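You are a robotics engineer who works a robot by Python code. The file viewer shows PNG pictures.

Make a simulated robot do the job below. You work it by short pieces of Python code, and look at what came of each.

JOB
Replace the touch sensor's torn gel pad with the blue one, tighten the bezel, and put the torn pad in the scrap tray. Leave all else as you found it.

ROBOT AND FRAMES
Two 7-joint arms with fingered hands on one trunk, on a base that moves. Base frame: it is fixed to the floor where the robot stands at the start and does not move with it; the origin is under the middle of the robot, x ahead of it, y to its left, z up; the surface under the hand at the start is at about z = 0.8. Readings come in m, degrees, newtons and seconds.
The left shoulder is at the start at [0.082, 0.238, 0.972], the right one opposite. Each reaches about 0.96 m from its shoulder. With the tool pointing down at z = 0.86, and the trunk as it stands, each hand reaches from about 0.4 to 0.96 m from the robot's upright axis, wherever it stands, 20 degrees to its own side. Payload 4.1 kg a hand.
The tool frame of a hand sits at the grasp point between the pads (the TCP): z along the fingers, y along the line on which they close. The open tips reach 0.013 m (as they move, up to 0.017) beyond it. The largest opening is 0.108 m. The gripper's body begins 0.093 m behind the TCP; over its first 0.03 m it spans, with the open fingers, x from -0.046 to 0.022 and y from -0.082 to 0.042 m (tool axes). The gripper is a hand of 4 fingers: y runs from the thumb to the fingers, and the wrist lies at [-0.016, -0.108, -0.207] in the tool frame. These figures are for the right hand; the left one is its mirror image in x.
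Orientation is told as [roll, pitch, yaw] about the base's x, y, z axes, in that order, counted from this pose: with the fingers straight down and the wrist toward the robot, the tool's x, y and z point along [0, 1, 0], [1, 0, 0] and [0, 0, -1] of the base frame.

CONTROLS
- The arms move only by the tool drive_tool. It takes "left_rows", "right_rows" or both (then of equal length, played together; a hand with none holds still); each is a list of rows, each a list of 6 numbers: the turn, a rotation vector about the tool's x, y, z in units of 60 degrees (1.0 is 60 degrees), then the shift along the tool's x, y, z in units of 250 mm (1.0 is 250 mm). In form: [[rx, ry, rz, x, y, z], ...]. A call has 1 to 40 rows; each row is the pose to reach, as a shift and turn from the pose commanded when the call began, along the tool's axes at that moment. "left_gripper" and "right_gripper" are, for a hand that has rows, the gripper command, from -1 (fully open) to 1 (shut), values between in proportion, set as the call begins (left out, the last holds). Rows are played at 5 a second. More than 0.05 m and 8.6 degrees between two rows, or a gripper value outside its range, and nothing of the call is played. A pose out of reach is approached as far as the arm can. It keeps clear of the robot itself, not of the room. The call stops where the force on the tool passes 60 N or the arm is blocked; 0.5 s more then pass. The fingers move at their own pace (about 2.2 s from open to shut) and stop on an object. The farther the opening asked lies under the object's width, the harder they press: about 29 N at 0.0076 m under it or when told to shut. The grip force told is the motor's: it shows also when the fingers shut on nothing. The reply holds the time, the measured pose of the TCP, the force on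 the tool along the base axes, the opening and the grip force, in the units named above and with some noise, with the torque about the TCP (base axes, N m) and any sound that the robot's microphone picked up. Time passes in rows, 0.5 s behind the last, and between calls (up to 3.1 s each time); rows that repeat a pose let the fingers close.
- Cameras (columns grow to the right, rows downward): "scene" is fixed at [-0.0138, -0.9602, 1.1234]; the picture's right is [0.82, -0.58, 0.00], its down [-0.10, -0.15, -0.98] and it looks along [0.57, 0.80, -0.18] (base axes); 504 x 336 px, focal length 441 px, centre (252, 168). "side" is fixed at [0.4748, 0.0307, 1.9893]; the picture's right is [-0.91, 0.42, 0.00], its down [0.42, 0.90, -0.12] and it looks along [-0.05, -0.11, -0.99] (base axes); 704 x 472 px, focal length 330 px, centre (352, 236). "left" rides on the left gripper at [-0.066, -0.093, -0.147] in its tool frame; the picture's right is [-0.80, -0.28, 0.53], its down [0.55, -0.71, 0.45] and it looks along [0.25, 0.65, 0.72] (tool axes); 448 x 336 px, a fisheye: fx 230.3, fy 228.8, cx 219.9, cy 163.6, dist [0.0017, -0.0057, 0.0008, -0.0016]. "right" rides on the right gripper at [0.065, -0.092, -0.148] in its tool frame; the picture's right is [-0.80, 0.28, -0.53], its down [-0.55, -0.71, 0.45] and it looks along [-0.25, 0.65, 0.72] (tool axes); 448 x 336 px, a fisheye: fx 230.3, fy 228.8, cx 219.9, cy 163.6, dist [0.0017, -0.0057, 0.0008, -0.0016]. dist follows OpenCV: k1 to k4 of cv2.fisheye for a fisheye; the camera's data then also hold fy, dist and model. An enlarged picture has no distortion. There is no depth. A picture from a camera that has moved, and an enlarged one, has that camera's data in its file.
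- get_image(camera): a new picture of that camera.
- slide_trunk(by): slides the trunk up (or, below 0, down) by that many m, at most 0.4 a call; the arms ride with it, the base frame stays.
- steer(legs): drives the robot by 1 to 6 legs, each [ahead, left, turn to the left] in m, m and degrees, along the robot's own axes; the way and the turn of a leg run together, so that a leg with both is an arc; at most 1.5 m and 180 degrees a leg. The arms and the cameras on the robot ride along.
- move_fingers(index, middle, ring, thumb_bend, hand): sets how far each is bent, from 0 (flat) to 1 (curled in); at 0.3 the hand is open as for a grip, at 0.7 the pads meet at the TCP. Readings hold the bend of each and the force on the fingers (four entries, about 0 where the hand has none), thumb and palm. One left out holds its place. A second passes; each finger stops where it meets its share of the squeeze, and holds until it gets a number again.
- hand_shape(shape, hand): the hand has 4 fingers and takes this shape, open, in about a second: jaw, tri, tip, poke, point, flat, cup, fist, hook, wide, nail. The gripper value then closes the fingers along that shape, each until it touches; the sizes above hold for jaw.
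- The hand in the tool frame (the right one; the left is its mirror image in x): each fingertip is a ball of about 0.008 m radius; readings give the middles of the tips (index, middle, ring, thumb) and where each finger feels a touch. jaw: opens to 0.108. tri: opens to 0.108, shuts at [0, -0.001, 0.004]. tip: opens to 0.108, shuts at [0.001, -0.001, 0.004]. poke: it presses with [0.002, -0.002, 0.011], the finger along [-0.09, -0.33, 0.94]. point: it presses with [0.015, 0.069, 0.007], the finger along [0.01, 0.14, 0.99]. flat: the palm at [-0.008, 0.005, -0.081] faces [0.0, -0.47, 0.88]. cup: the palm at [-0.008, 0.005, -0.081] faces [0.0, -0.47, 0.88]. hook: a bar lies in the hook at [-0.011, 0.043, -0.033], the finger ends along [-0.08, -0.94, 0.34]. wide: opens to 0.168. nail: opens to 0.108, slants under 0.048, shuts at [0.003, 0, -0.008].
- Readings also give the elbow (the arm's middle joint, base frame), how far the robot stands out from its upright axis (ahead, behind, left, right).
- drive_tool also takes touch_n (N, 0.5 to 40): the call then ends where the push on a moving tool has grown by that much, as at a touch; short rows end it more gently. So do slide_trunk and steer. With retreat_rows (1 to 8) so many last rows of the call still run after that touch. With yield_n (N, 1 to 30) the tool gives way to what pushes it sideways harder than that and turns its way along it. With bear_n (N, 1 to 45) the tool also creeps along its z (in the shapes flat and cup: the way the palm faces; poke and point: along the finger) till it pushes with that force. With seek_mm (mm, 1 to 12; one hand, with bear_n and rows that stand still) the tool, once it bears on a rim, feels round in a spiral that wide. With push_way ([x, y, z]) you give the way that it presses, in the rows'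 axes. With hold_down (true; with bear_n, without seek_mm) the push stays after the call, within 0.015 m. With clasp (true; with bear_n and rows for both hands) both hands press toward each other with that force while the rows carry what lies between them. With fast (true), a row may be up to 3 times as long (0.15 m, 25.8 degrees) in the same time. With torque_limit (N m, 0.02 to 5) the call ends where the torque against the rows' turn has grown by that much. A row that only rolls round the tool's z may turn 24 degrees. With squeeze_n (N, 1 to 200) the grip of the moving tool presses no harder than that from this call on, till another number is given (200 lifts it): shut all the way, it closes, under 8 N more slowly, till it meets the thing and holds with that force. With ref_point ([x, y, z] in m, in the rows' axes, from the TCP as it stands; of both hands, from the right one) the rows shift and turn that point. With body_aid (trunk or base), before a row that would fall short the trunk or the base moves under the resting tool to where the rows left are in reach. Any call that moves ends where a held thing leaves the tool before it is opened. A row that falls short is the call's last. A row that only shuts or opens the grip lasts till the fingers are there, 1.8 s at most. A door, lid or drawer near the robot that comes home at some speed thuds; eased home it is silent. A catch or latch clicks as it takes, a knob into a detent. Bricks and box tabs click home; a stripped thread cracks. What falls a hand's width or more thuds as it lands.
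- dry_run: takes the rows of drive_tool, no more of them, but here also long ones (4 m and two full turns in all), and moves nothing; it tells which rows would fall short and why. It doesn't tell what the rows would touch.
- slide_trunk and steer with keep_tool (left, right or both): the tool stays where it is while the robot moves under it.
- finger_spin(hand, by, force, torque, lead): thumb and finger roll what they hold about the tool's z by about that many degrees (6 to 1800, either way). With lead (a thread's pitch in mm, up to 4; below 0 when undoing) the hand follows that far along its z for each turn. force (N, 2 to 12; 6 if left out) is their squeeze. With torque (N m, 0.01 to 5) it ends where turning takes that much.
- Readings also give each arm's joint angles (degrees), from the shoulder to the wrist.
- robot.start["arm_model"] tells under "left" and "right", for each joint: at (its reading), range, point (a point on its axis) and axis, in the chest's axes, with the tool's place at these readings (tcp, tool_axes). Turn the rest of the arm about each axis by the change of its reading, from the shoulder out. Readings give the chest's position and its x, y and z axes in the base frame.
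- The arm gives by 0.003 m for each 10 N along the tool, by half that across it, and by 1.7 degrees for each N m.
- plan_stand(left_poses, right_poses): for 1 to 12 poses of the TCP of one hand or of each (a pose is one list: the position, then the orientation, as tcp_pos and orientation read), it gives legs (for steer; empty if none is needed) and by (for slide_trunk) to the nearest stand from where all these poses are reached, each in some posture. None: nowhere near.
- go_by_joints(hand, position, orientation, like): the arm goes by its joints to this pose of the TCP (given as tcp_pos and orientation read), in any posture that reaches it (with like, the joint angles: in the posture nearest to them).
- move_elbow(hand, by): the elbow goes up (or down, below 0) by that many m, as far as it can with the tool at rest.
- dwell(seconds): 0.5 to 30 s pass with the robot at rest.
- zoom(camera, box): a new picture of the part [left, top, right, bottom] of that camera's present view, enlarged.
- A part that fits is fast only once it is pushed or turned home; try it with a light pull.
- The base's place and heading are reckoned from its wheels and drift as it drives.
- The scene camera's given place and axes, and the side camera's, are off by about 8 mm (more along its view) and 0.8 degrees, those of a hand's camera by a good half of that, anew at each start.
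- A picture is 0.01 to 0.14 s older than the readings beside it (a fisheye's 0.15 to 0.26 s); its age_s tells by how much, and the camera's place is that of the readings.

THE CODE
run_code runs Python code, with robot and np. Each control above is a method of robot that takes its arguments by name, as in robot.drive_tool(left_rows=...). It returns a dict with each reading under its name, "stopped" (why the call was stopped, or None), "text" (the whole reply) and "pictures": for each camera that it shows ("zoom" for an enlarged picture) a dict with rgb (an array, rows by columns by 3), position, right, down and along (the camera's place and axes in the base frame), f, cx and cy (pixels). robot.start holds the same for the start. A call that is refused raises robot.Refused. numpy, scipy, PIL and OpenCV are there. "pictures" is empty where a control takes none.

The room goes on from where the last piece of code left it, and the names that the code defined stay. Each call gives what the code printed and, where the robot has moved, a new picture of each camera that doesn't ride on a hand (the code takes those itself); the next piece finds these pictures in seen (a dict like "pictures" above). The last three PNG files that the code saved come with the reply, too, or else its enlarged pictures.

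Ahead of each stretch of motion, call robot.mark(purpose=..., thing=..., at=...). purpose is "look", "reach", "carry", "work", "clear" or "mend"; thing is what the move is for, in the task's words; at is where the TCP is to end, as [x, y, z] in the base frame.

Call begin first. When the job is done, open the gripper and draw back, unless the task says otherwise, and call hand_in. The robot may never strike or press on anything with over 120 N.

Request:
begin()

```text
The code runs in /workdir/runs/start0.
clock: 0.0
left_tcp_pos: [0.494, 0.4595, 1.0428]
left_orientation: [-0.2, 0.1, 0.0]
left_wrist_force: [0.2, -0.4, -0.2]
left_wrist_torque: [0.0, 0.03, -0.03]
left_gripper_width: 0.1076
left_gripper_force: 0.2
left_shape: jaw
left_bend: [0.3, 0.3, 0.3, 0.3]
left_finger forces: [0.0, 0.0, 0.1, 0.0, 0.0, 0.0]
left_fingertips: [[-0.0087, 0.0608, 0.0041], [0.0095, 0.0618, 0.0043], [0.0283, 0.0615, 0.0002], [0.0073, -0.0614, 0.0016]]
left_joint angles: [32.9, 94.9, 11.6, 120.1, 94.3, -94.7, 39.7]
left_elbow: [0.1478, 0.613, 1.0377]
right_tcp_pos: [0.4817, -0.0668, 1.0388]
right_orientation: [-0.1, -0.1, -0.1]
right_wrist_force: [0.1, 0.8, 0.1]
right_wrist_torque: [-0.01, -0.01, 0.02]
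right_gripper_width: 0.1074
right_gripper_force: 0.1
right_shape: jaw
right_bend: [0.3, 0.3, 0.3, 0.3]
right_finger forces: [0.0, 0.1, 0.0, 0.0, 0.0, 0.0]
right_fingertips: [[0.0092, 0.0615, 0.0042], [-0.0101, 0.0614, 0.0032], [-0.0281, 0.0627, 0.0001], [-0.0064, -0.0609, 0.0023]]
right_joint angles: [103.9, 53.2, -49.4, 110.5, -95.3, 107.5, -102.6]
right_elbow: [0.4004, -0.3981, 1.1498]
trunk travel left (down, up): [-0.475, 0.465]
robot x, y, heading: [0.0013, 0.0016, -0.1]
stands out: [0.576, 0.289, 0.683, 0.472]
chest position: [0.0023, 0.0017, 0.9683]
chest axes: [[1.0, 0.0, -0.0032], [0.0, 1.0, -0.0014], [0.0032, 0.0014, 1.0]]
at 0 s; pictures: scene, side
```

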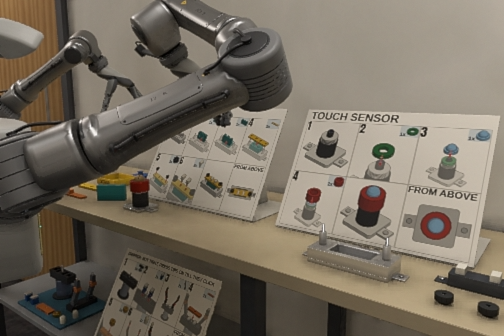

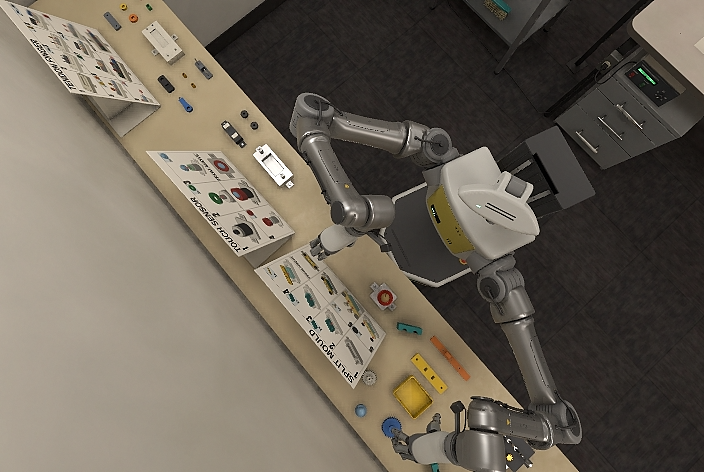

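```python
from PIL import Image
import cv2
def save(p,name,scale=1):
    im=Image.fromarray(p['rgb'].astype(np.uint8))
    if scale!=1: im=im.resize((int(im.width*scale),int(im.height*scale)),Image.LANCZOS)
    im.save(name)
def Z(cam,box,name):
    r=robot.zoom(camera=cam,box=box); p=r['pictures']['zoom']; save(p,name); return p
print(robot.start.keys())
print(robot.start['arm_model'])
a=Z('scene',[270,100,504,270],'a.png'); print(a['rgb'].shape)
b=Z('side',[330,270,490,472],'b.png')
c=Z('scene',[60,150,180,230],'c.png')
```

```text
dict_keys(['stopped', 'text', 'clock', 'left_tcp_pos', 'left_orientation', 'left_wrist_force', 'left_wrist_torque', 'left_gripper_width', 'left_gripper_force', 'left_shape', 'left_bend', 'left_finger forces', 'left_fingertips', 'left_joint angles', 'left_elbow', 'right_tcp_pos', 'right_orientation', 'right_wrist_force', 'right_wrist_torque', 'right_gripper_width', 'right_gripper_force', 'right_shape', 'right_bend', 'right_finger forces', 'right_fingertips', 'right_joint angles', 'right_elbow', 'trunk travel left (down, up)', 'robot x, y, heading', 'stands out', 'chest position', 'chest axes', 'pictures', 'arm_model'])
{'left': {'at': [32.89, 94.91, 11.57, 120.1, 94.33, -94.68, 39.74], 'range': [[-66.0, 170.0], [-23.0, 147.0], [-147.0, 147.0], [2.0, 144.0], [-164.0, 164.0], [-115.0, 115.0], [-172.0, 172.0]], 'point': [[0.0669, 0.1643, 0.0007], [0.0787, 0.2369, 0.0042], [0.0919, 0.3501, 0.018], [0.1452, 0.6092, 0.0716], [0.2188, 0.566, 0.1414], [0.3777, 0.4729, 0.2854], [0.4111, 0.4729, 0.2416]], 'axis': [[0.001, -0.9549, -0.2969], [0.838, -0.1612, 0.5213], [-0.1151, -0.9861, -0.12], [0.6906, 0.0074, -0.7232], [-0.5601, 0.6382, -0.5283], [-0.5085, -0.7682, -0.389], [-0.6062, -0.0015, 0.7953]], 'slides': [False, False, False, False, False, False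, False], 'tcp': [0.4871, 0.457, 0.079], 'tool_axes': [[0.0, 1.0, 0.0018], [1.0, 0.0, 0.0055], [0.0055, 0.0018, -1.0]]}, 'right': {'at': [103.92, 53.2, -49.37, 110.53, -95.25, 107.53, -102.62], 'range': [[-66.0, 170.0], [-23.0, 147.0], [-147.0, 147.0], [2.0, 144.0], [-164.0, 164.0], [-115.0, 115.0], [-172.0, 172.0]], 'point': [[0.0669, -0.167, 0.0003], [0.0879, -0.2327, 0.026], [0.1779, -0.2906, 0.0676], [0.3967, -0.4005, 0.1811], [0.4211, -0.3083, 0.2363], [0.3665, -0.0852, 0.2801], [0.3998, -0.0851, 0.2364]], 'axis': [[-0.001, -0.9558, 0.2942], [0.2436, -0.2855, -0.9269], [0.784, -0.5046, 0.3615], [-0.5567, -0.3139, 0.7692], [-0.0178, 0.9302, 0.3667], [-0.7761, 0.2184, -0.5916], [0.6064, 0.0012, -0.7951]], 'slides': [False, False, False, False, False, False, False], 'tcp': [0.4759, -0.0687, 0.0738], 'tool_axes': [[-0.0008, 1.0, 0.0009], [1.0, 0.0008, 0.0058], [0.0058, 0.0009, -1.0]]}}
(336, 504, 3)
at 0 s; pictures: a.png, b.png, c.png
```

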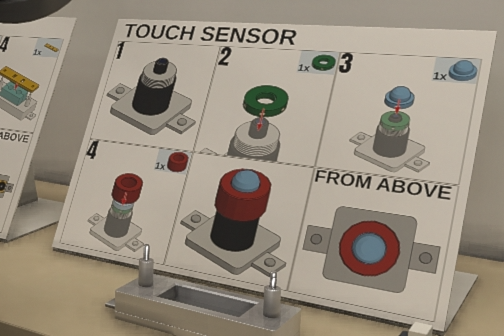

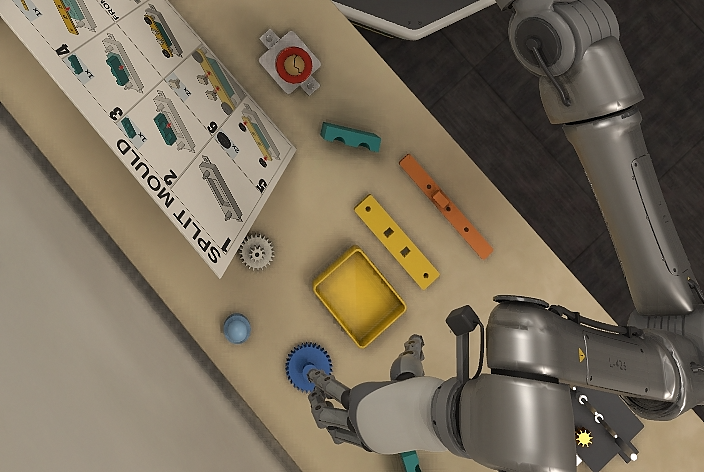

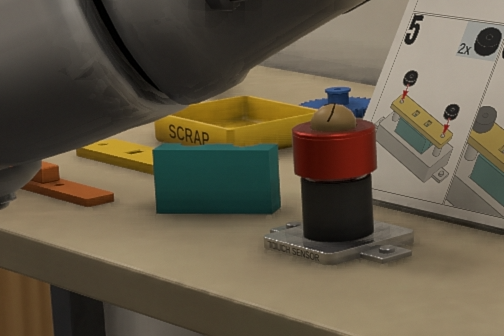

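```python
a=Z('scene',[295,115,415,195],'a.png'); 
b=Z('scene',[395,115,504,190],'b.png')
c=Z('scene',[280,168,400,248],'c.png')
```

```text
at 0 s; pictures: a.png, b.png, c.png
```

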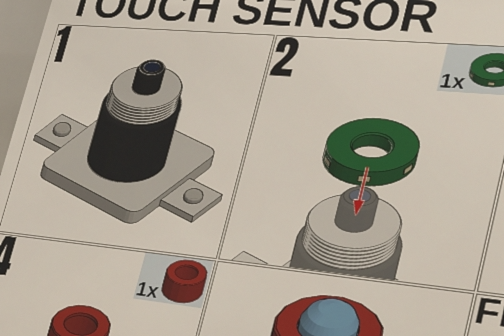

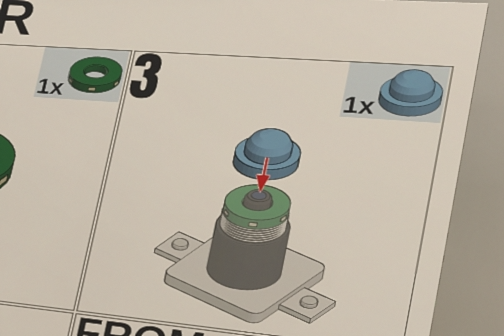

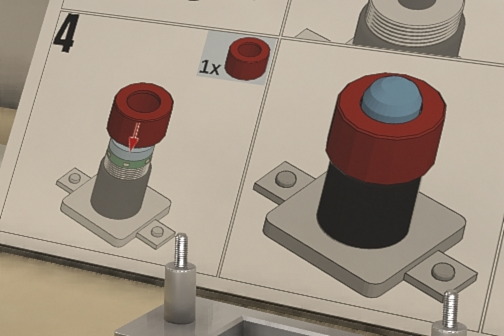

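```python
zs=Z('side',[354,276,414,316],'a.png'); 
zb=Z('side',[331,390,391,430],'b.png')
zc=Z('scene',[110,172,170,216],'c.png')
for p in (zs,zb,zc): print({k:v for k,v in p.items() if k!='rgb'},p['rgb'].shape)
print({k:v for k,v in robot.start['pictures']['side'].items() if k!='rgb'})
```

```text
{'position': array([0.4748, 0.0307, 1.9893]), 'right': array([-0.9072,  0.4207,  0.    ]), 'down': array([ 0.4177,  0.9007, -0.1198]), 'along': array([-0.0504, -0.1086, -0.9928]), 'f': 3868.0, 'cx': -23.5, 'cy': -468.0, 'age_s': 0.074} (472, 704, 3)
{'position': array([0.4748, 0.0307, 1.9893]), 'right': array([-0.9072,  0.4207,  0.    ]), 'down': array([ 0.4177,  0.9007, -0.1198]), 'along': array([-0.0504, -0.1086, -0.9928]), 'f': 3868.0, 'cx': 246.4, 'cy': -1805.6, 'age_s': 0.074} (472, 704, 3)
{'position': array([-0.0138, -0.9602,  1.1234]), 'right': array([ 0.8177, -0.5757,  0.    ]), 'down': array([-0.1022, -0.1451, -0.9841]), 'along': array([ 0.5666,  0.8047, -0.1775]), 'f': 3370.2, 'cx': 1107.3, 'cy': -30.5, 'age_s': 0.122} (336, 504, 3)
{'position': array([0.4748, 0.0307, 1.9893]), 'right': array([-0.9072,  0.4207,  0.    ]), 'down': array([ 0.4177,  0.9007, -0.1198]), 'along': array([-0.0504, -0.1086, -0.9928]), 'f': 329.7, 'cx': 352.0, 'cy': 236.0, 'age_s': 0.074}
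at 0 s; pictures: a.png, b.png, c.png
```

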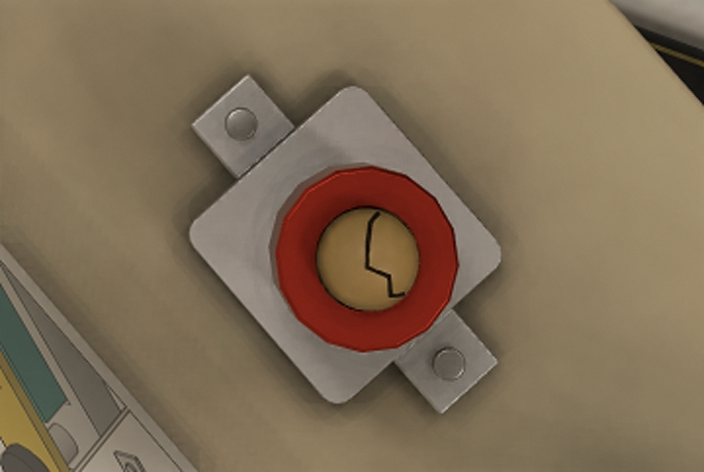

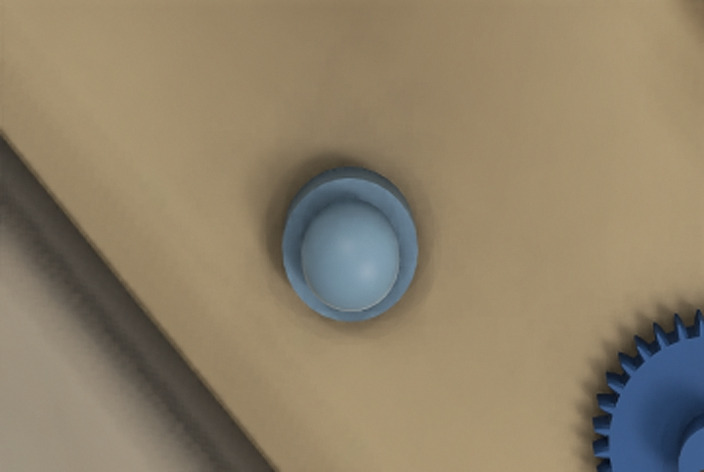

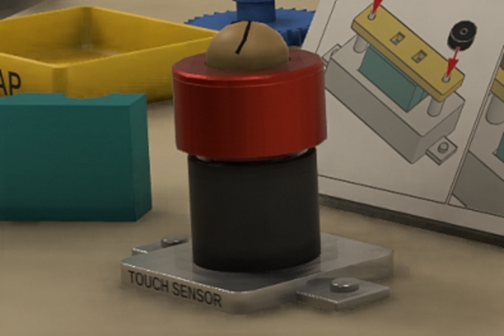

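```python
def ray(p,u,v):
    if 'dist' in p and p.get('dist') is not None:
        K=np.array([[p['f'],0,p['cx']],[0,p.get('fy',p['f']),p['cy']],[0,0,1]])
        xy=cv2.fisheye.undistortPoints(np.array([[[u,v]]],float),K,np.array(p['dist'],float))[0,0]
        x,y=xy
    else:
        x=(u-p['cx'])/p['f']; y=(v-p['cy'])/p['f']
    d=np.array(p['along'])+x*np.array(p['right'])+y*np.array(p['down'])
    return np.array(p['position'],float),d/np.linalg.norm(d)
def onz(p,u,v,z):
    o,d=ray(p,u,v); return o+d*(z-o[2])/d[2]
def tri(*rs):
    A=np.zeros((3,3));b=np.zeros(3)
    for o,d in rs:
        M=np.eye(3)-np.outer(d,d);A+=M;b+=M@o
    x=np.linalg.solve(A,b)
    return x,[np.linalg.norm(np.cross(x-o,d)) for o,d in rs]
def proj(p,X):
    X=np.asarray(X,float)-p['position']; x=X@p['right'];y=X@p['down'];z=X@p['along']
    if 'dist' in p and p.get('dist') is not None:
        K=np.array([[p['f'],0,p['cx']],[0,p.get('fy',p['f']),p['cy']],[0,0,1]])
        r=np.hypot(x,y); th=np.arctan2(r,z); k=p['dist']; td=th*(1+k[0]*th**2+k[1]*th**4+k[2]*th**6+k[3]*th**8)
        return np.array([p['cx']+K[0,0]*td*x/r,p['cy']+K[1,1]*td*y/r])
    return np.array([p['cx']+p['f']*x/z,p['cy']+p['f']*y/z])
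print('bezel top',tri(ray(zs,367,259),ray(zc,249,66)))
print('bolt1',tri(ray(zs,241,123),ray(zc,344,284)))
print('bolt2',tri(ray(zs,448,363),ray(zc,174,241)))
print('blue',onz(zb,350,245,0.81))
l=robot.get_image(camera='left')['pictures']['left']; r=robot.get_image(camera='right')['pictures']['right']
save(l,'a.png',2);save(r,'b.png',2)
print({k:v for k,v in l.items() if k!='rgb'})
```

```text
bezel top (array([0.40327623, 0.14404786, 0.88316529]), [np.float64(0.0025409338766438677), np.float64(0.002540933876643587)])
bolt1 (array([0.41608719, 0.09883389, 0.81345718]), [np.float64(0.0023628393190023526), np.float64(0.002362839319002275)])
bolt2 (array([0.38978411, 0.1890647 , 0.81295172]), [np.float64(0.002915488999139519), np.float64(0.002915488999139595)])
blue [0.63862878 0.45513333 0.81      ]
{'position': array([0.402 , 0.3956, 1.1898]), 'right': array([-0.2831, -0.7984, -0.5315]), 'down': array([-0.7068,  0.5482, -0.4471]), 'along': array([ 0.6484,  0.2491, -0.7194]), 'f': 230.3, 'cx': 219.9, 'cy': 163.6, 'fy': 228.8, 'dist': array([ 0.0017, -0.0057,  0.0008, -0.0016]), 'model': 'fisheye', 'age_s': 0.168}
at 0 s; pictures: a.png, b.png
```

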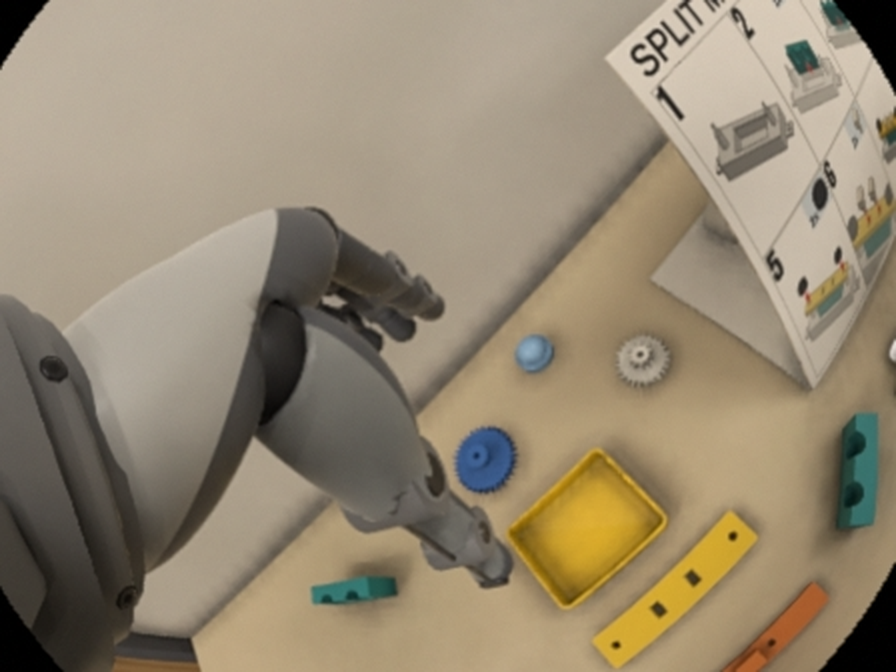

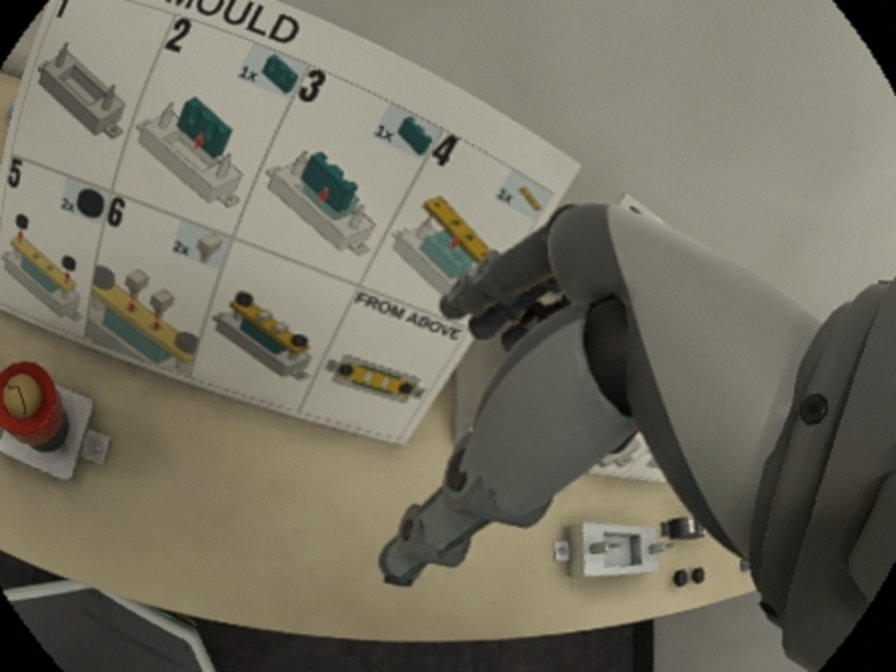

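```python
zr=Z('right',[0,172,84,250],'a.png')
zl=Z('left',[240,155,296,197],'b.png')
for p in (zr,zl): print({k:v for k,v in p.items() if k!='rgb'},p['rgb'].shape)
zt=Z('side',[345,300,495,420],'c.png')
```

```text
{'position': array([3.8970e-01, 3.0000e-04, 1.1859e+00]), 'right': array([ 0.2836, -0.797 ,  0.5332]), 'down': array([-0.706 , -0.5498, -0.4464]), 'along': array([ 0.6489, -0.2499, -0.7187]), 'f': 504.4, 'cx': 785.6, 'cy': 57.9, 'age_s': 0.237} (448, 448, 3)
{'position': array([0.402 , 0.3956, 1.1898]), 'right': array([-0.2831, -0.7984, -0.5315]), 'down': array([-0.7068,  0.5482, -0.4471]), 'along': array([ 0.6484,  0.2491, -0.7194]), 'f': 1671.3, 'cx': -137.9, 'cy': 128.5, 'age_s': 0.168} (448, 448, 3)
at 0 s; pictures: a.png, b.png, c.png
```

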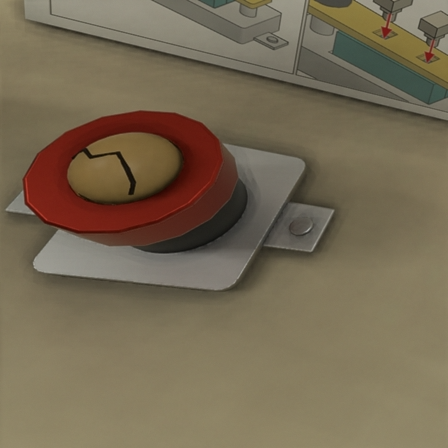

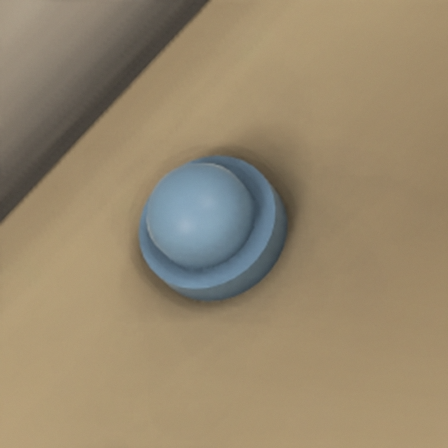

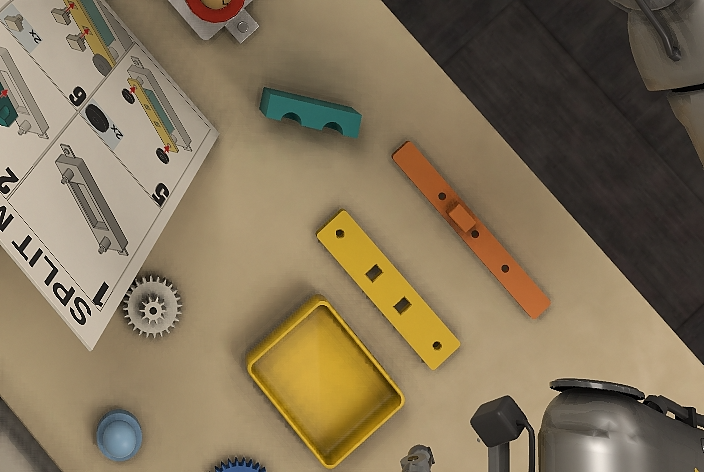

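```python
print('bolt1',tri(ray(zs,241,123),ray(zc,344,284),ray(zr,301,227)))
print('bolt1 sr',tri(ray(zs,241,123),ray(zr,301,227)))
print('bolt1 cr',tri(ray(zc,344,284),ray(zr,301,227)))
print('bezel',tri(ray(zs,367,259),ray(zc,249,66),ray(zr,125,169)))
print('bezel cr',tri(ray(zc,249,66),ray(zr,125,169)))
print('bezel sr',tri(ray(zs,367,259),ray(zr,125,169)))
print('blue',tri(ray(zb,350,250),ray(zl,207,222)))
# sizes
d=np.linalg.norm(np.array([0.403,0.144,0.883])-zc['position']); dz=(np.array([0.403,0.144,0.883])-zc['position'])@zc['along']
s=dz/zc['f']; print(s,'bezel dia',152*s,'height',(160-82)*s,'body dia',130*s,'dome dia',84*s,'dome h',(66-20)*s, 'plate', (300-285)*s)
dz=(np.array([0.403,0.144,0.883])-zs['position'])@zs['along']; s=dz/zs['f']; print('bezel',182*s,'hole',104*s)
dz=(np.array([0.638,0.455,0.81])-zb['position'])@zb['along']; s=dz/zb['f']; print('flange',136*s,'dome',98*s)
for n,uv in dict(t1=(320,297),t2=(247,362),t3=(328,468),t4=(405,402),card1=(217,131),teal1=(262,88),teal2=(361,112),or1=(400,148),or2=(540,313),y1=(330,222),y2=(448,358),gear=(152,306),edge1=(383,0),edge2=(704,362)).items(): print(n,onz(zt,*uv,0.81).round(3))
S=robot.start['pictures']
print('card top corners')
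print(tri(ray(S['side'],254,269),ray(S['scene'],287,108)), tri(ray(S['side'],353,389),ray(l,608/2,58/2)), tri(ray(S['side'],254,269),ray(r,580/2,166/2)))
print('card bottom', tri(ray(zt,217,131),ray(l,814/2,388/2)), tri(ray(S['scene'],252,221),ray(r,403/2,443/2)))
```

```text
bolt1 (array([0.41961702, 0.09515415, 0.81387976]), [np.float64(0.0030252221533260543), np.float64(0.007014093691796269), np.float64(0.009497193297427311)])
bolt1 sr (array([0.4229149 , 0.09413419, 0.81157941]), [np.float64(0.006107182529961216), np.float64(0.00610718252996128)])
bolt1 cr (array([0.41970961, 0.09239843, 0.8149135 ]), [np.float64(0.00812473706193127), np.float64(0.008124737061931436)])
bezel (array([0.40674409, 0.14079141, 0.88241777]), [np.float64(0.002618431812605174), np.float64(0.007049123232004399), np.float64(0.009184050625154368)])
bezel cr (array([0.40669632, 0.13774186, 0.88363981]), [np.float64(0.007978915545323038), np.float64(0.007978915545323111)])
bezel sr (array([0.40999429, 0.14208761, 0.87181671]), [np.float64(0.005475626264857272), np.float64(0.005475626264857357)])
blue (array([0.63520702, 0.44637519, 0.83046913]), [np.float64(0.0026568006536412388), np.float64(0.002656800653641507)])
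0.00034638289122307283 bezel dia 0.05265019946590707 height 0.02701786551539968 body dia 0.04502977585899947 dome dia 0.02909616286273812 dome h 0.01593361299626135 plate 0.005195743368346092
bezel 0.0512709706204757 hole 0.029297697497414683
flange 0.03925663135470528 dome 0.028287866711478805
t1 [0.431 0.425 0.81 ]
t2 [0.513 0.447 0.81 ]
t3 [0.487 0.554 0.81 ]
t4 [0.403 0.534 0.81 ]
card1 [0.452 0.26  0.81 ]
teal1 [0.4   0.244 0.81 ]
teal2 [0.329 0.299 0.81 ]
or1 [0.312 0.342 0.81 ]
or2 [0.264 0.518 0.81 ]
y1 [0.396 0.372 0.81 ]
y2 [0.353 0.517 0.81 ]
gear [0.567 0.37  0.81 ]
edge1 [0.268 0.22  0.81 ]
edge2 [0.153 0.614 0.81 ]
card top corners
(array([ 0.70802274, -0.09654593,  1.07614855]), [np.float64(0.004918988770104051), np.float64(0.004918988770103936)]) (array([0.59798264, 0.30302158, 1.06824748]), [np.float64(0.0006937340610518446), np.float64(0.0006937340610517422)]) (array([ 0.71535061, -0.09932251,  1.06533315]), [np.float64(0.0019867540951962366), np.float64(0.0019867540951962605)])
card bottom (array([0.45690483, 0.2588321 , 0.82563195]), [np.float64(0.004775227661071424), np.float64(0.004775227661071416)]) (array([ 0.57175731, -0.1352625 ,  0.81536185]), [np.float64(0.004601101689216053), np.float64(0.004601101689215923)])
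at 0 s; pictures: none, as the robot has not moved
```

```python
from scipy.spatial.transform import Rotation as Rot, Slerp
R0=np.array([[0,1,0],[1,0,0],[0,0,-1]],float).T
def Rof(o): return Rot.from_euler('xyz',o,degrees=True).as_matrix()@R0
def ori(R): return Rot.from_matrix(R@R0.T).as_euler('xyz',degrees=True)
last=dict(robot.start)
def pose(h,r=None):
    r=r or last
    return np.array(r[h+'_tcp_pos'],float),Rof(r[h+'_orientation'])
def row(P0,Rr0,P,R):
    return list(Rot.from_matrix(Rr0.T@R).as_rotvec(degrees=True)/60)+list(Rr0.T@(np.array(P)-P0)/0.25)
def dry(h,wps,start=None):
    P0,Rr0=start or pose(h)
    rows=[row(P0,Rr0,p,Rof(o)) for p,o in wps]
    r=robot.dry_run(**{h+'_rows':rows}); return r
SX=np.array([0.405,0.142])
for yaws in ([30,45,60,75,90,105,120,135,150],[30,15,0,-15,-30,-45,-60]):
    wps=[([*SX,0.96],[0,0,30]),([*SX,0.87],[0,0,30])]+[([*SX,0.87],[0,0,y]) for y in yaws]
    print('right',yaws,dry('right',wps)['text'])
for yaws in ([-30,-45,-60,-75,-90,-105,-120,-135],[-30,-15,0,15,30,45,60,75,90]):
    wps=[([*SX,0.96],[0,0,-30]),([*SX,0.87],[0,0,-30])]+[([*SX,0.87],[0,0,y]) for y in yaws]
    print('left',yaws,dry('left',wps)['text'])
```

```text
right [30, 45, 60, 75, 90, 105, 120, 135, 150] right hand would fall short: row 7, 8, 9, 10, 11 (row 7: joint 7 at its end (1 is at the shoulder); short by 0.001 m and 3.0 degrees; another posture of the arm reaches the last pose; with body_aid the robot looks for a place from which the rows are in reach)
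right fingertips at the last pose, as now bent (base frame): [[0.347, 0.164, 0.867], [0.355, 0.181, 0.867], [0.364, 0.197, 0.871], [0.46, 0.118, 0.869]]
right [30, 15, 0, -15, -30, -45, -60] every row is in reach
right fingertips at the last pose, as now bent (base frame): [[0.442, 0.094, 0.867], [0.426, 0.083, 0.867], [0.411, 0.074, 0.871], [0.367, 0.191, 0.869]]
left [-30, -45, -60, -75, -90, -105, -120, -135] left hand would fall short: row 1, 2, 3, 4, 5, 6 (row 1: joint 4 at its end (1 is at the shoulder); short by 0.073 m and 6.0 degrees; another posture of the arm reaches the last pose; with body_aid the robot looks for a place from which the rows are in reach)
left fingertips at the last pose, as now bent (base frame): [[0.354, 0.105, 0.865], [0.367, 0.091, 0.865], [0.38, 0.079, 0.869], [0.452, 0.18, 0.868]]
left [-30, -15, 0, 15, 30, 45, 60, 75, 90] left hand would fall short: row 1, 2, 3, 4, 5, 6, 7, 8, 9, 10, 11 (row 1: joint 4 at its end (1 is at the shoulder); short by 0.073 m and 6.0 degrees; another posture of the arm reaches the last pose; with body_aid the robot looks for a place from which the rows are in reach)
left fingertips at the last pose, as now bent (base frame): [[0.413, 0.203, 0.866], [0.394, 0.204, 0.865], [0.376, 0.204, 0.869], [0.397, 0.081, 0.867]]
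at 0 s; pictures: scene, side
```

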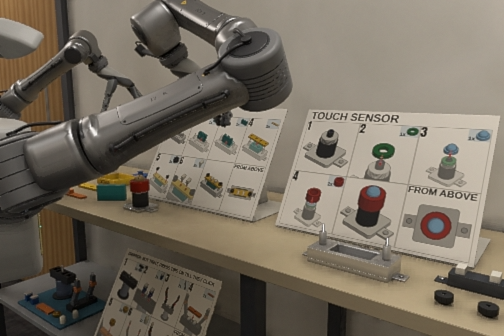

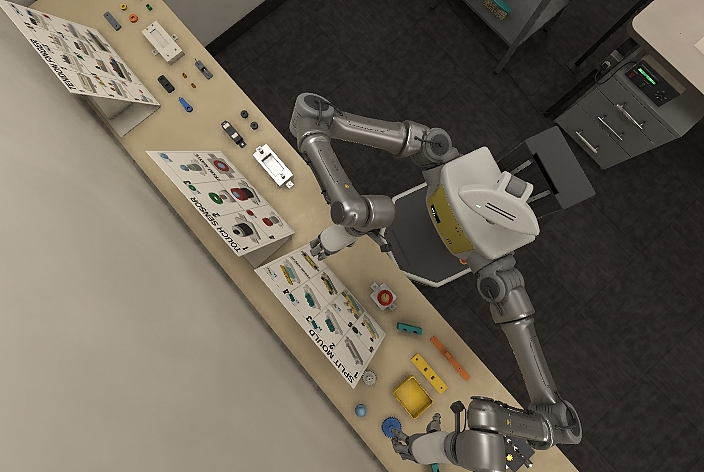

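```python
def short(t): return t.split('\n')[0][:260]
for dx in (0,0.06,0.12):
  for yaw in (-45,-60,-75,-90,-105):
    o=[0,0,yaw]; s=SX+[dx,0]
    wps=[([*s,0.95],o),([*s,0.87],o),([*s,0.95],o),([0.46+dx,0.49,0.9],o),([0.46+dx,0.49,0.83],o),([0.637+dx,0.45,0.9],o),([0.637+dx,0.45,0.815],o)]
    print(dx,yaw,short(dry('left',wps)['text']))
for dx in (0,0.06,0.12):
    s=SX+[dx,0]
    print(dx,short(dry('right',[([*s,0.95],[0,0,-30])]+[([*s,0.87],[0,0,y]) for y in range(-30,-130,-10)])['text']))
    print(dx,short(dry('right',[([*s,0.95],[0,0,-30])]+[([*s,0.87],[0,0,y]) for y in range(-30,130,10)])['text']))
```

```text
0 -45 left hand would fall short: row 1, 2, 3, 4 (row 1: joint 4 at its end (1 is at the shoulder); short by 0.038 m and 5.0 degrees; another posture of the arm reaches the last pose; with body_aid the robot looks for a place from which the rows are in reach)
0 -60 left hand would fall short: row 2 (row 2: joint 2, 4 at its end (1 is at the shoulder); short by 0.032 m and 0.0 degrees; another posture of the arm reaches the last pose; with body_aid the robot looks for a place from which the rows are in reach)
0 -75 left hand would fall short: row 7 (row 7: joint 1, 2, 5 at its end (1 is at the shoulder); short by 0.065 m and 1.0 degrees; another posture of the arm reaches the last pose; with body_aid the robot looks for a place from which the rows are in reach)
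0 -90 every row is in reach
0 -105 every row is in reach
0.06 -45 left hand would fall short: row 7 (row 7: joint 1, 2 at its end (1 is at the shoulder); short by 0.064 m and 0.0 degrees; another posture of the arm reaches the last pose; with body_aid the robot looks for a place from which the rows are in reach)
0.06 -60 every row is in reach
0.06 -75 every row is in reach
0.06 -90 every row is in reach
0.06 -105 left hand would fall short: row 6 (row 6: joint 6 at its end (1 is at the shoulder); short by 0.005 m and 0.0 degrees; another posture of the arm reaches the last pose; with body_aid the robot looks for a place from which the rows are in reach)
0.12 -45 every row is in reach
0.12 -60 every row is in reach
0.12 -75 left hand would fall short: row 6, 7 (row 6: the arm is stretched; short by 0.011 m and 0.0 degrees; another posture of the arm reaches the last pose; with body_aid the robot looks for a place from which the rows are in reach)
0.12 -90 left hand would fall short: row 6, 7 (row 6: the arm is stretched; short by 0.044 m and 0.0 degrees; no clear posture reaches the last pose from here; it does with the base 0.1 m ahead and 0.0 to the left; it does with the tool turned by [21.0, -21.0, 0.0] deg
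0.12 -105 left hand would fall short: row 6, 7 (row 6: joint 6 at its end (1 is at the shoulder); short by 0.072 m and 0.0 degrees; no clear posture reaches the last pose from here; it does with the base 0.2 m ahead and 0.0 to the left; it does with the tool turned by [
0 every row is in reach
0 right hand would fall short: row 14, 15, 16, 17 (row 14: joint 7 at its end (1 is at the shoulder); short by 0.001 m and 3.0 degrees; another posture of the arm reaches the last pose; with body_aid the robot looks for a place from which the rows are in reach)
0.06 every row is in reach
0.06 right hand would fall short: row 14, 15, 16, 17 (row 14: joint 7 at its end (1 is at the shoulder); short by 0.001 m and 11.0 degrees; another posture of the arm reaches the last pose; with body_aid the robot looks for a place from which the rows are in reach)
0.12 every row is in reach
0.12 right hand would fall short: row 13, 14, 15, 16, 17 (row 13: joint 7 at its end (1 is at the shoulder); short by 0.001 m and 9.0 degrees; another posture of the arm reaches the last pose; with body_aid the robot looks for a place from which the rows are in rea
at 0 s; pictures: scene, side
```

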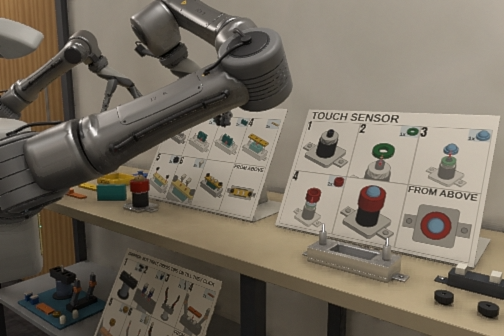

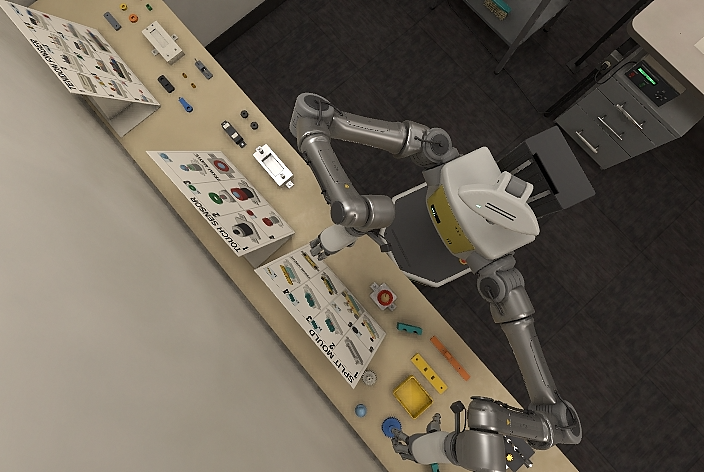

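```python
cmd={'left':(np.array(robot.start['left_tcp_pos']),Rof([0,0,0])),'right':(np.array(robot.start['right_tcp_pos']),Rof([0,0,0]))}
hist=[]
def G(w): return float(np.clip(1-2*w/0.108,-1,1))
def show(r,h):
    print('t',r['clock'],'stopped:',r['stopped'])
    for k in ('tcp_pos','orientation','wrist_force','wrist_torque','gripper_width','gripper_force','finger forces','fingertips','joint angles','elbow'):
        print('  ',k,np.array(r.get(h+'_'+k)).tolist())
    known=('clock','left_','right_','trunk travel','robot x','stands out','chest ')
    for ln in r['text'].split('\n'):
        if not ln.startswith(known) or 'touch' in ln or 'mean' in ln: print('   >',ln)
def upd(r):
    global last
    last=r; hist.append({k:v for k,v in r.items() if k!='pictures'}); return r
def path(P0,Ra,wps,v=0.035,w=7.5,ease=True,blend=True):
    # wps: list of (pos,R); smooth polyline sampled into rows
    Ps=np.array([P0]+[np.array(p,float) for p,_ in wps]); Rs=Rot.from_matrix([Ra]+[R for _,R in wps])
    L=[max(np.linalg.norm(Ps[i+1]-Ps[i])/v,np.degrees((Rs[i].inv()*Rs[i+1]).magnitude())/w,1e-6) for i in range(len(Ps)-1)]
    T=np.concatenate([[0],np.cumsum(L)]); tot=T[-1]
    if ease and tot>2:
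        n=int(np.ceil(tot+1.6)); sp=np.ones(n); sp[0]=0.5; sp[-1]=0.3; sp[-2]=0.6 if n>3 else sp[-2]
    else:
        n=max(1,int(np.ceil(tot))); sp=np.ones(n)
    s=np.cumsum(sp)/sp.sum()*tot; s[-1]=tot
    sl=Slerp(T,Rs)
    f=lambda t:np.array([np.interp(t,T,Ps[:,k]) for k in range(3)])
    out=[]
    for i,t in enumerate(s):
        p=f(t)
        if blend and i<n-1:
            d=min(0.8,t,tot-t); p=np.mean([f(t+e) for e in np.linspace(-d,d,7)],axis=0)
        out.append((p,sl(min(t,tot)).as_matrix()))
    return out
def play(h,poses,grip=None,quiet=False,**kw):
    P0,Ra=cmd[h]
    rows=[row(P0,Ra,p,R) for p,R in poses]
    a={h+'_rows':rows}
    if grip is not None: a[h+'_gripper']=grip
    r=upd(robot.drive_tool(**a,**kw))
    if r['stopped'] or 'bear_n' in kw or 'yield_n' in kw: cmd[h]=pose(h,r)
    else: cmd[h]=(np.array(poses[-1][0],float),poses[-1][1])
    if not quiet: show(r,h)
    return r
def go(h,wps,grip=None,v=0.035,w=7.5,hold=0,ease=True,**kw):
    wps=[(p,Rof(o) if np.ndim(o)==1 else o) for p,o in wps]
    ps=path(*cmd[h],wps,v,w,ease); ps+= [ps[-1]]*hold
    return play(h,ps,grip,**kw)
r0=r; l0=l; zr0=zr; zl0=zl
robot.mark(purpose='reach',thing='bezel',at=[0.406,0.141,0.935])
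rr=upd(robot.hand_shape(shape='tri',hand='right'))
rr=go('right',[([0.406,0.141,0.935],[0,0,-60])],grip=G(0.08))
print(rr['text'])
r1=robot.get_image(camera='right')['pictures']['right']; save(r1,'a.png',2)
u=proj(r1,[0.406,0.141,0.87]); print(u)
zr1=Z('right',[int(u[0]-60),int(u[1]-60),int(u[0]+60),int(u[1]+60)],'b.png')
zc1=Z('scene',[95,140,185,216],'c.png'); s1=rr
```

```text
t 4.0 stopped: None
   tcp_pos [0.4065, 0.1413, 0.9364]
   orientation [-0.1, -0.4, -59.9]
   wrist_force [0.3, -0.2, -0.5]
   wrist_torque [-0.04, -0.02, -0.01]
   gripper_width 0.0789
   gripper_force 0.1
   finger forces [0.0, 0.0, 0.1, 0.0, 0.0, 0.1]
   fingertips [[0.0094, 0.0467, 0.0046], [-0.01, 0.0477, 0.0043], [-0.0266, -0.008, -0.0598], [-0.005, -0.0468, 0.0026]]
   joint angles [137.7, 13.1, -95.7, 83.9, -61.3, 101.3, -34.3]
   elbow [0.3405, -0.087, 1.2555]
   > right joints allow a turn about the tool's z of: [10.0, -140.0]
clock: 4.0
left_tcp_pos: [0.494, 0.4595, 1.0425]
left_orientation: [-0.2, 0.1, 0.0]
left_wrist_force: [-0.4, -0.4, 0.0]
left_wrist_torque: [0.01, -0.03, 0.02]
left_gripper_width: 0.1076
left_gripper_force: 0.1
left_shape: jaw
left_bend: [0.3, 0.3, 0.3, 0.3]
left_finger forces: [0.0, 0.1, 0.0, 0.0, 0.0, 0.0]
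left_fingertips: [[-0.0087, 0.0608, 0.0041], [0.0095, 0.0618, 0.0043], [0.0283, 0.0615, 0.0002], [0.0073, -0.0614, 0.0016]]
left_joint angles: [33.4, 95.1, 11.0, 120.2, 94.4, -94.5, 40.0]
left_elbow: [0.1478, 0.6088, 1.0395]
right_tcp_pos: [0.4065, 0.1413, 0.9364]
right_orientation: [-0.1, -0.4, -59.9]
right_wrist_force: [0.3, -0.2, -0.5]
right_wrist_torque: [-0.04, -0.02, -0.01]
right_gripper_width: 0.0789
right_gripper_force: 0.1
right_shape: tri
right_bend: [0.4, 0.4, 0.95, 0.42]
right_finger forces: [0.0, 0.0, 0.1, 0.0, 0.0, 0.1]
right_fingertips: [[0.0094, 0.0467, 0.0046], [-0.01, 0.0477, 0.0043], [-0.0266, -0.008, -0.0598], [-0.005, -0.0468, 0.0026]]
right_joint angles: [137.7, 13.1, -95.7, 83.9, -61.3, 101.3, -34.3]
right_elbow: [0.3405, -0.087, 1.2555]
right joints allow a turn about the tool's z of: [10.0, -140.0]
trunk travel left (down, up): [-0.475, 0.465]
robot x, y, heading: [0.0013, 0.0016, -0.1]
stands out: [0.576, 0.289, 0.685, 0.308]
chest position: [0.0026, 0.0023, 0.968]
chest axes: [[1.0, 0.0, -0.0029], [0.0, 1.0, -0.0029], [0.0029, 0.0029, 1.0]]
[186.24451789 229.34744127]
at 4 s; pictures: scene, side, a.png, b.png, c.png
```

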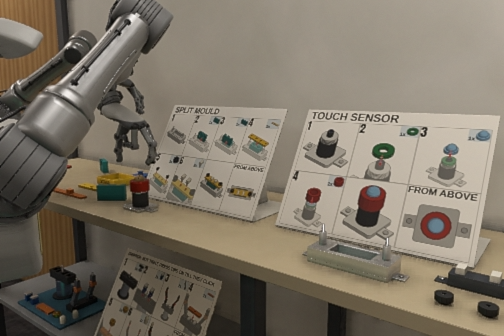

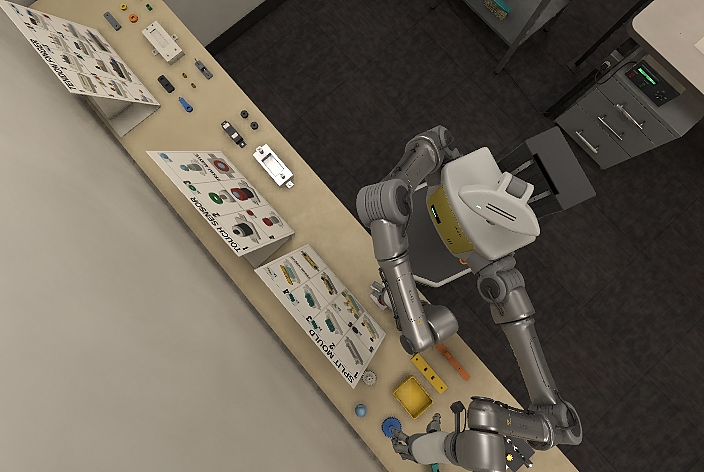

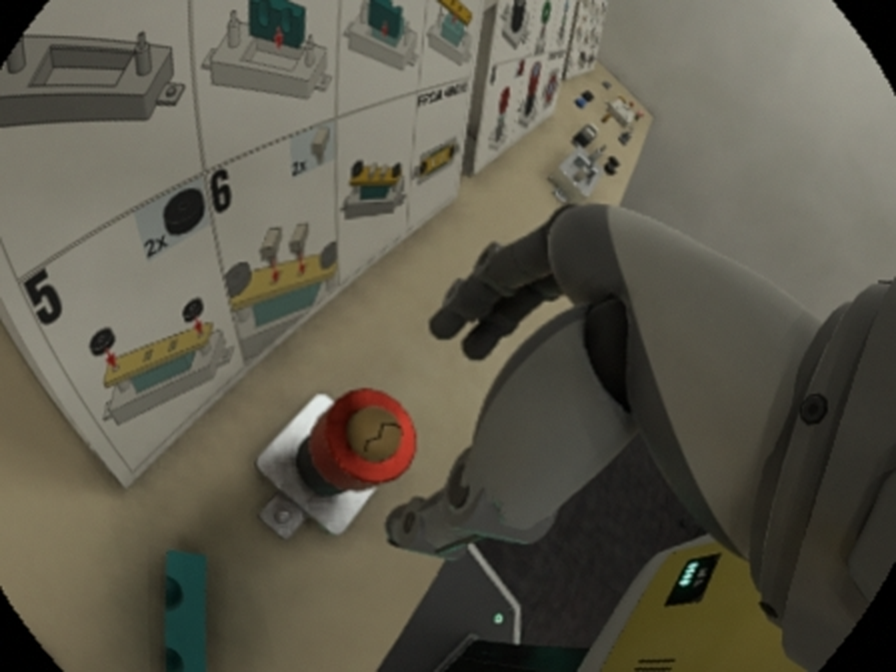

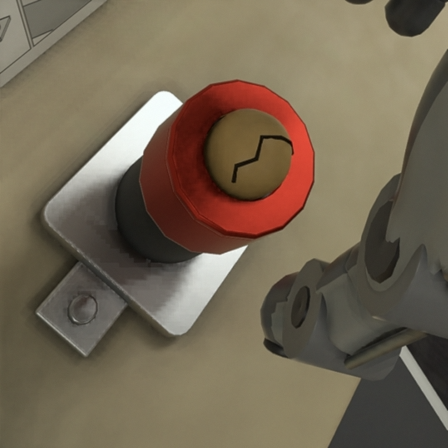

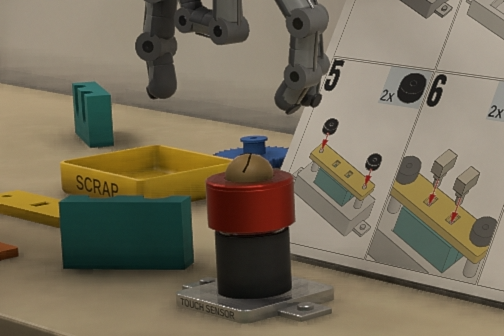

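```python
from scipy.optimize import least_squares
def tag(p,cam,rd=None):
    p=dict(p); p['cam']=cam
    p['Rt']=pose(cam,rd)[1] if cam in('left','right') else np.eye(3)
    p['Pt']=pose(cam,rd)[0] if cam in('left','right') else np.zeros(3)
    return p
CAL={c:np.zeros(6) for c in ('scene','side','left','right')}
def fix(p,cal=None):
    c=(cal or CAL)[p['cam']]; q=dict(p); Rt=p['Rt']
    q['position']=np.array(p['position'])+Rt@c[:3]
    dR=Rot.from_rotvec(Rt@c[3:]).as_matrix()
    for k in('right','down','along'): q[k]=dR@np.array(p[k])
    return q
st=robot.start
V=dict(zs=tag(zs,'side'),zc=tag(zc,'scene'),zb=tag(zb,'side'),zt=tag(zt,'side'),zr0=tag(zr0,'right',st),zl0=tag(zl0,'left',st),r0=tag(r0,'right',st),l0=tag(l0,'left',st),
 r1=tag(r1,'right',s1),zr1=tag(zr1,'right',s1),zc1=tag(zc1,'scene'),side=tag(S['side'],'side'),scene=tag(S['scene'],'scene'))
def tips(h,rd): 
    P,R=pose(h,rd); return P+np.array(rd[h+'_fingertips'])@R.T
def over(p,pts,name,scale=2,rad=0.008):
    im=cv2.resize(p['rgb'].astype(np.uint8),None,fx=scale,fy=scale,interpolation=cv2.INTER_CUBIC)
    for X in pts:
        u=(proj(p,X)+0.5)*scale; d=np.linalg.norm(X-p['position']); 
        cv2.circle(im,tuple(int(round(a)) for a in u),max(1,int(rad/d*p['f']*scale)),(0,255,0),1)
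    Image.fromarray(im).save(name)
zf1=tag(Z('right',[185,130,275,200],'a.png'),'right',s1); V['zf1']=zf1
over(zf1,tips('right',s1),'a.png'); over(V['zr1'],tips('right',s1),'b.png')
zc1b=tag(Z('scene',[105,145,165,190],'c.png'),'scene'); V['zc1b']=zc1b; over(zc1b,tips('right',s1),'c.png')
```

```text
at 4 s; pictures: a.png, b.png, c.png
```

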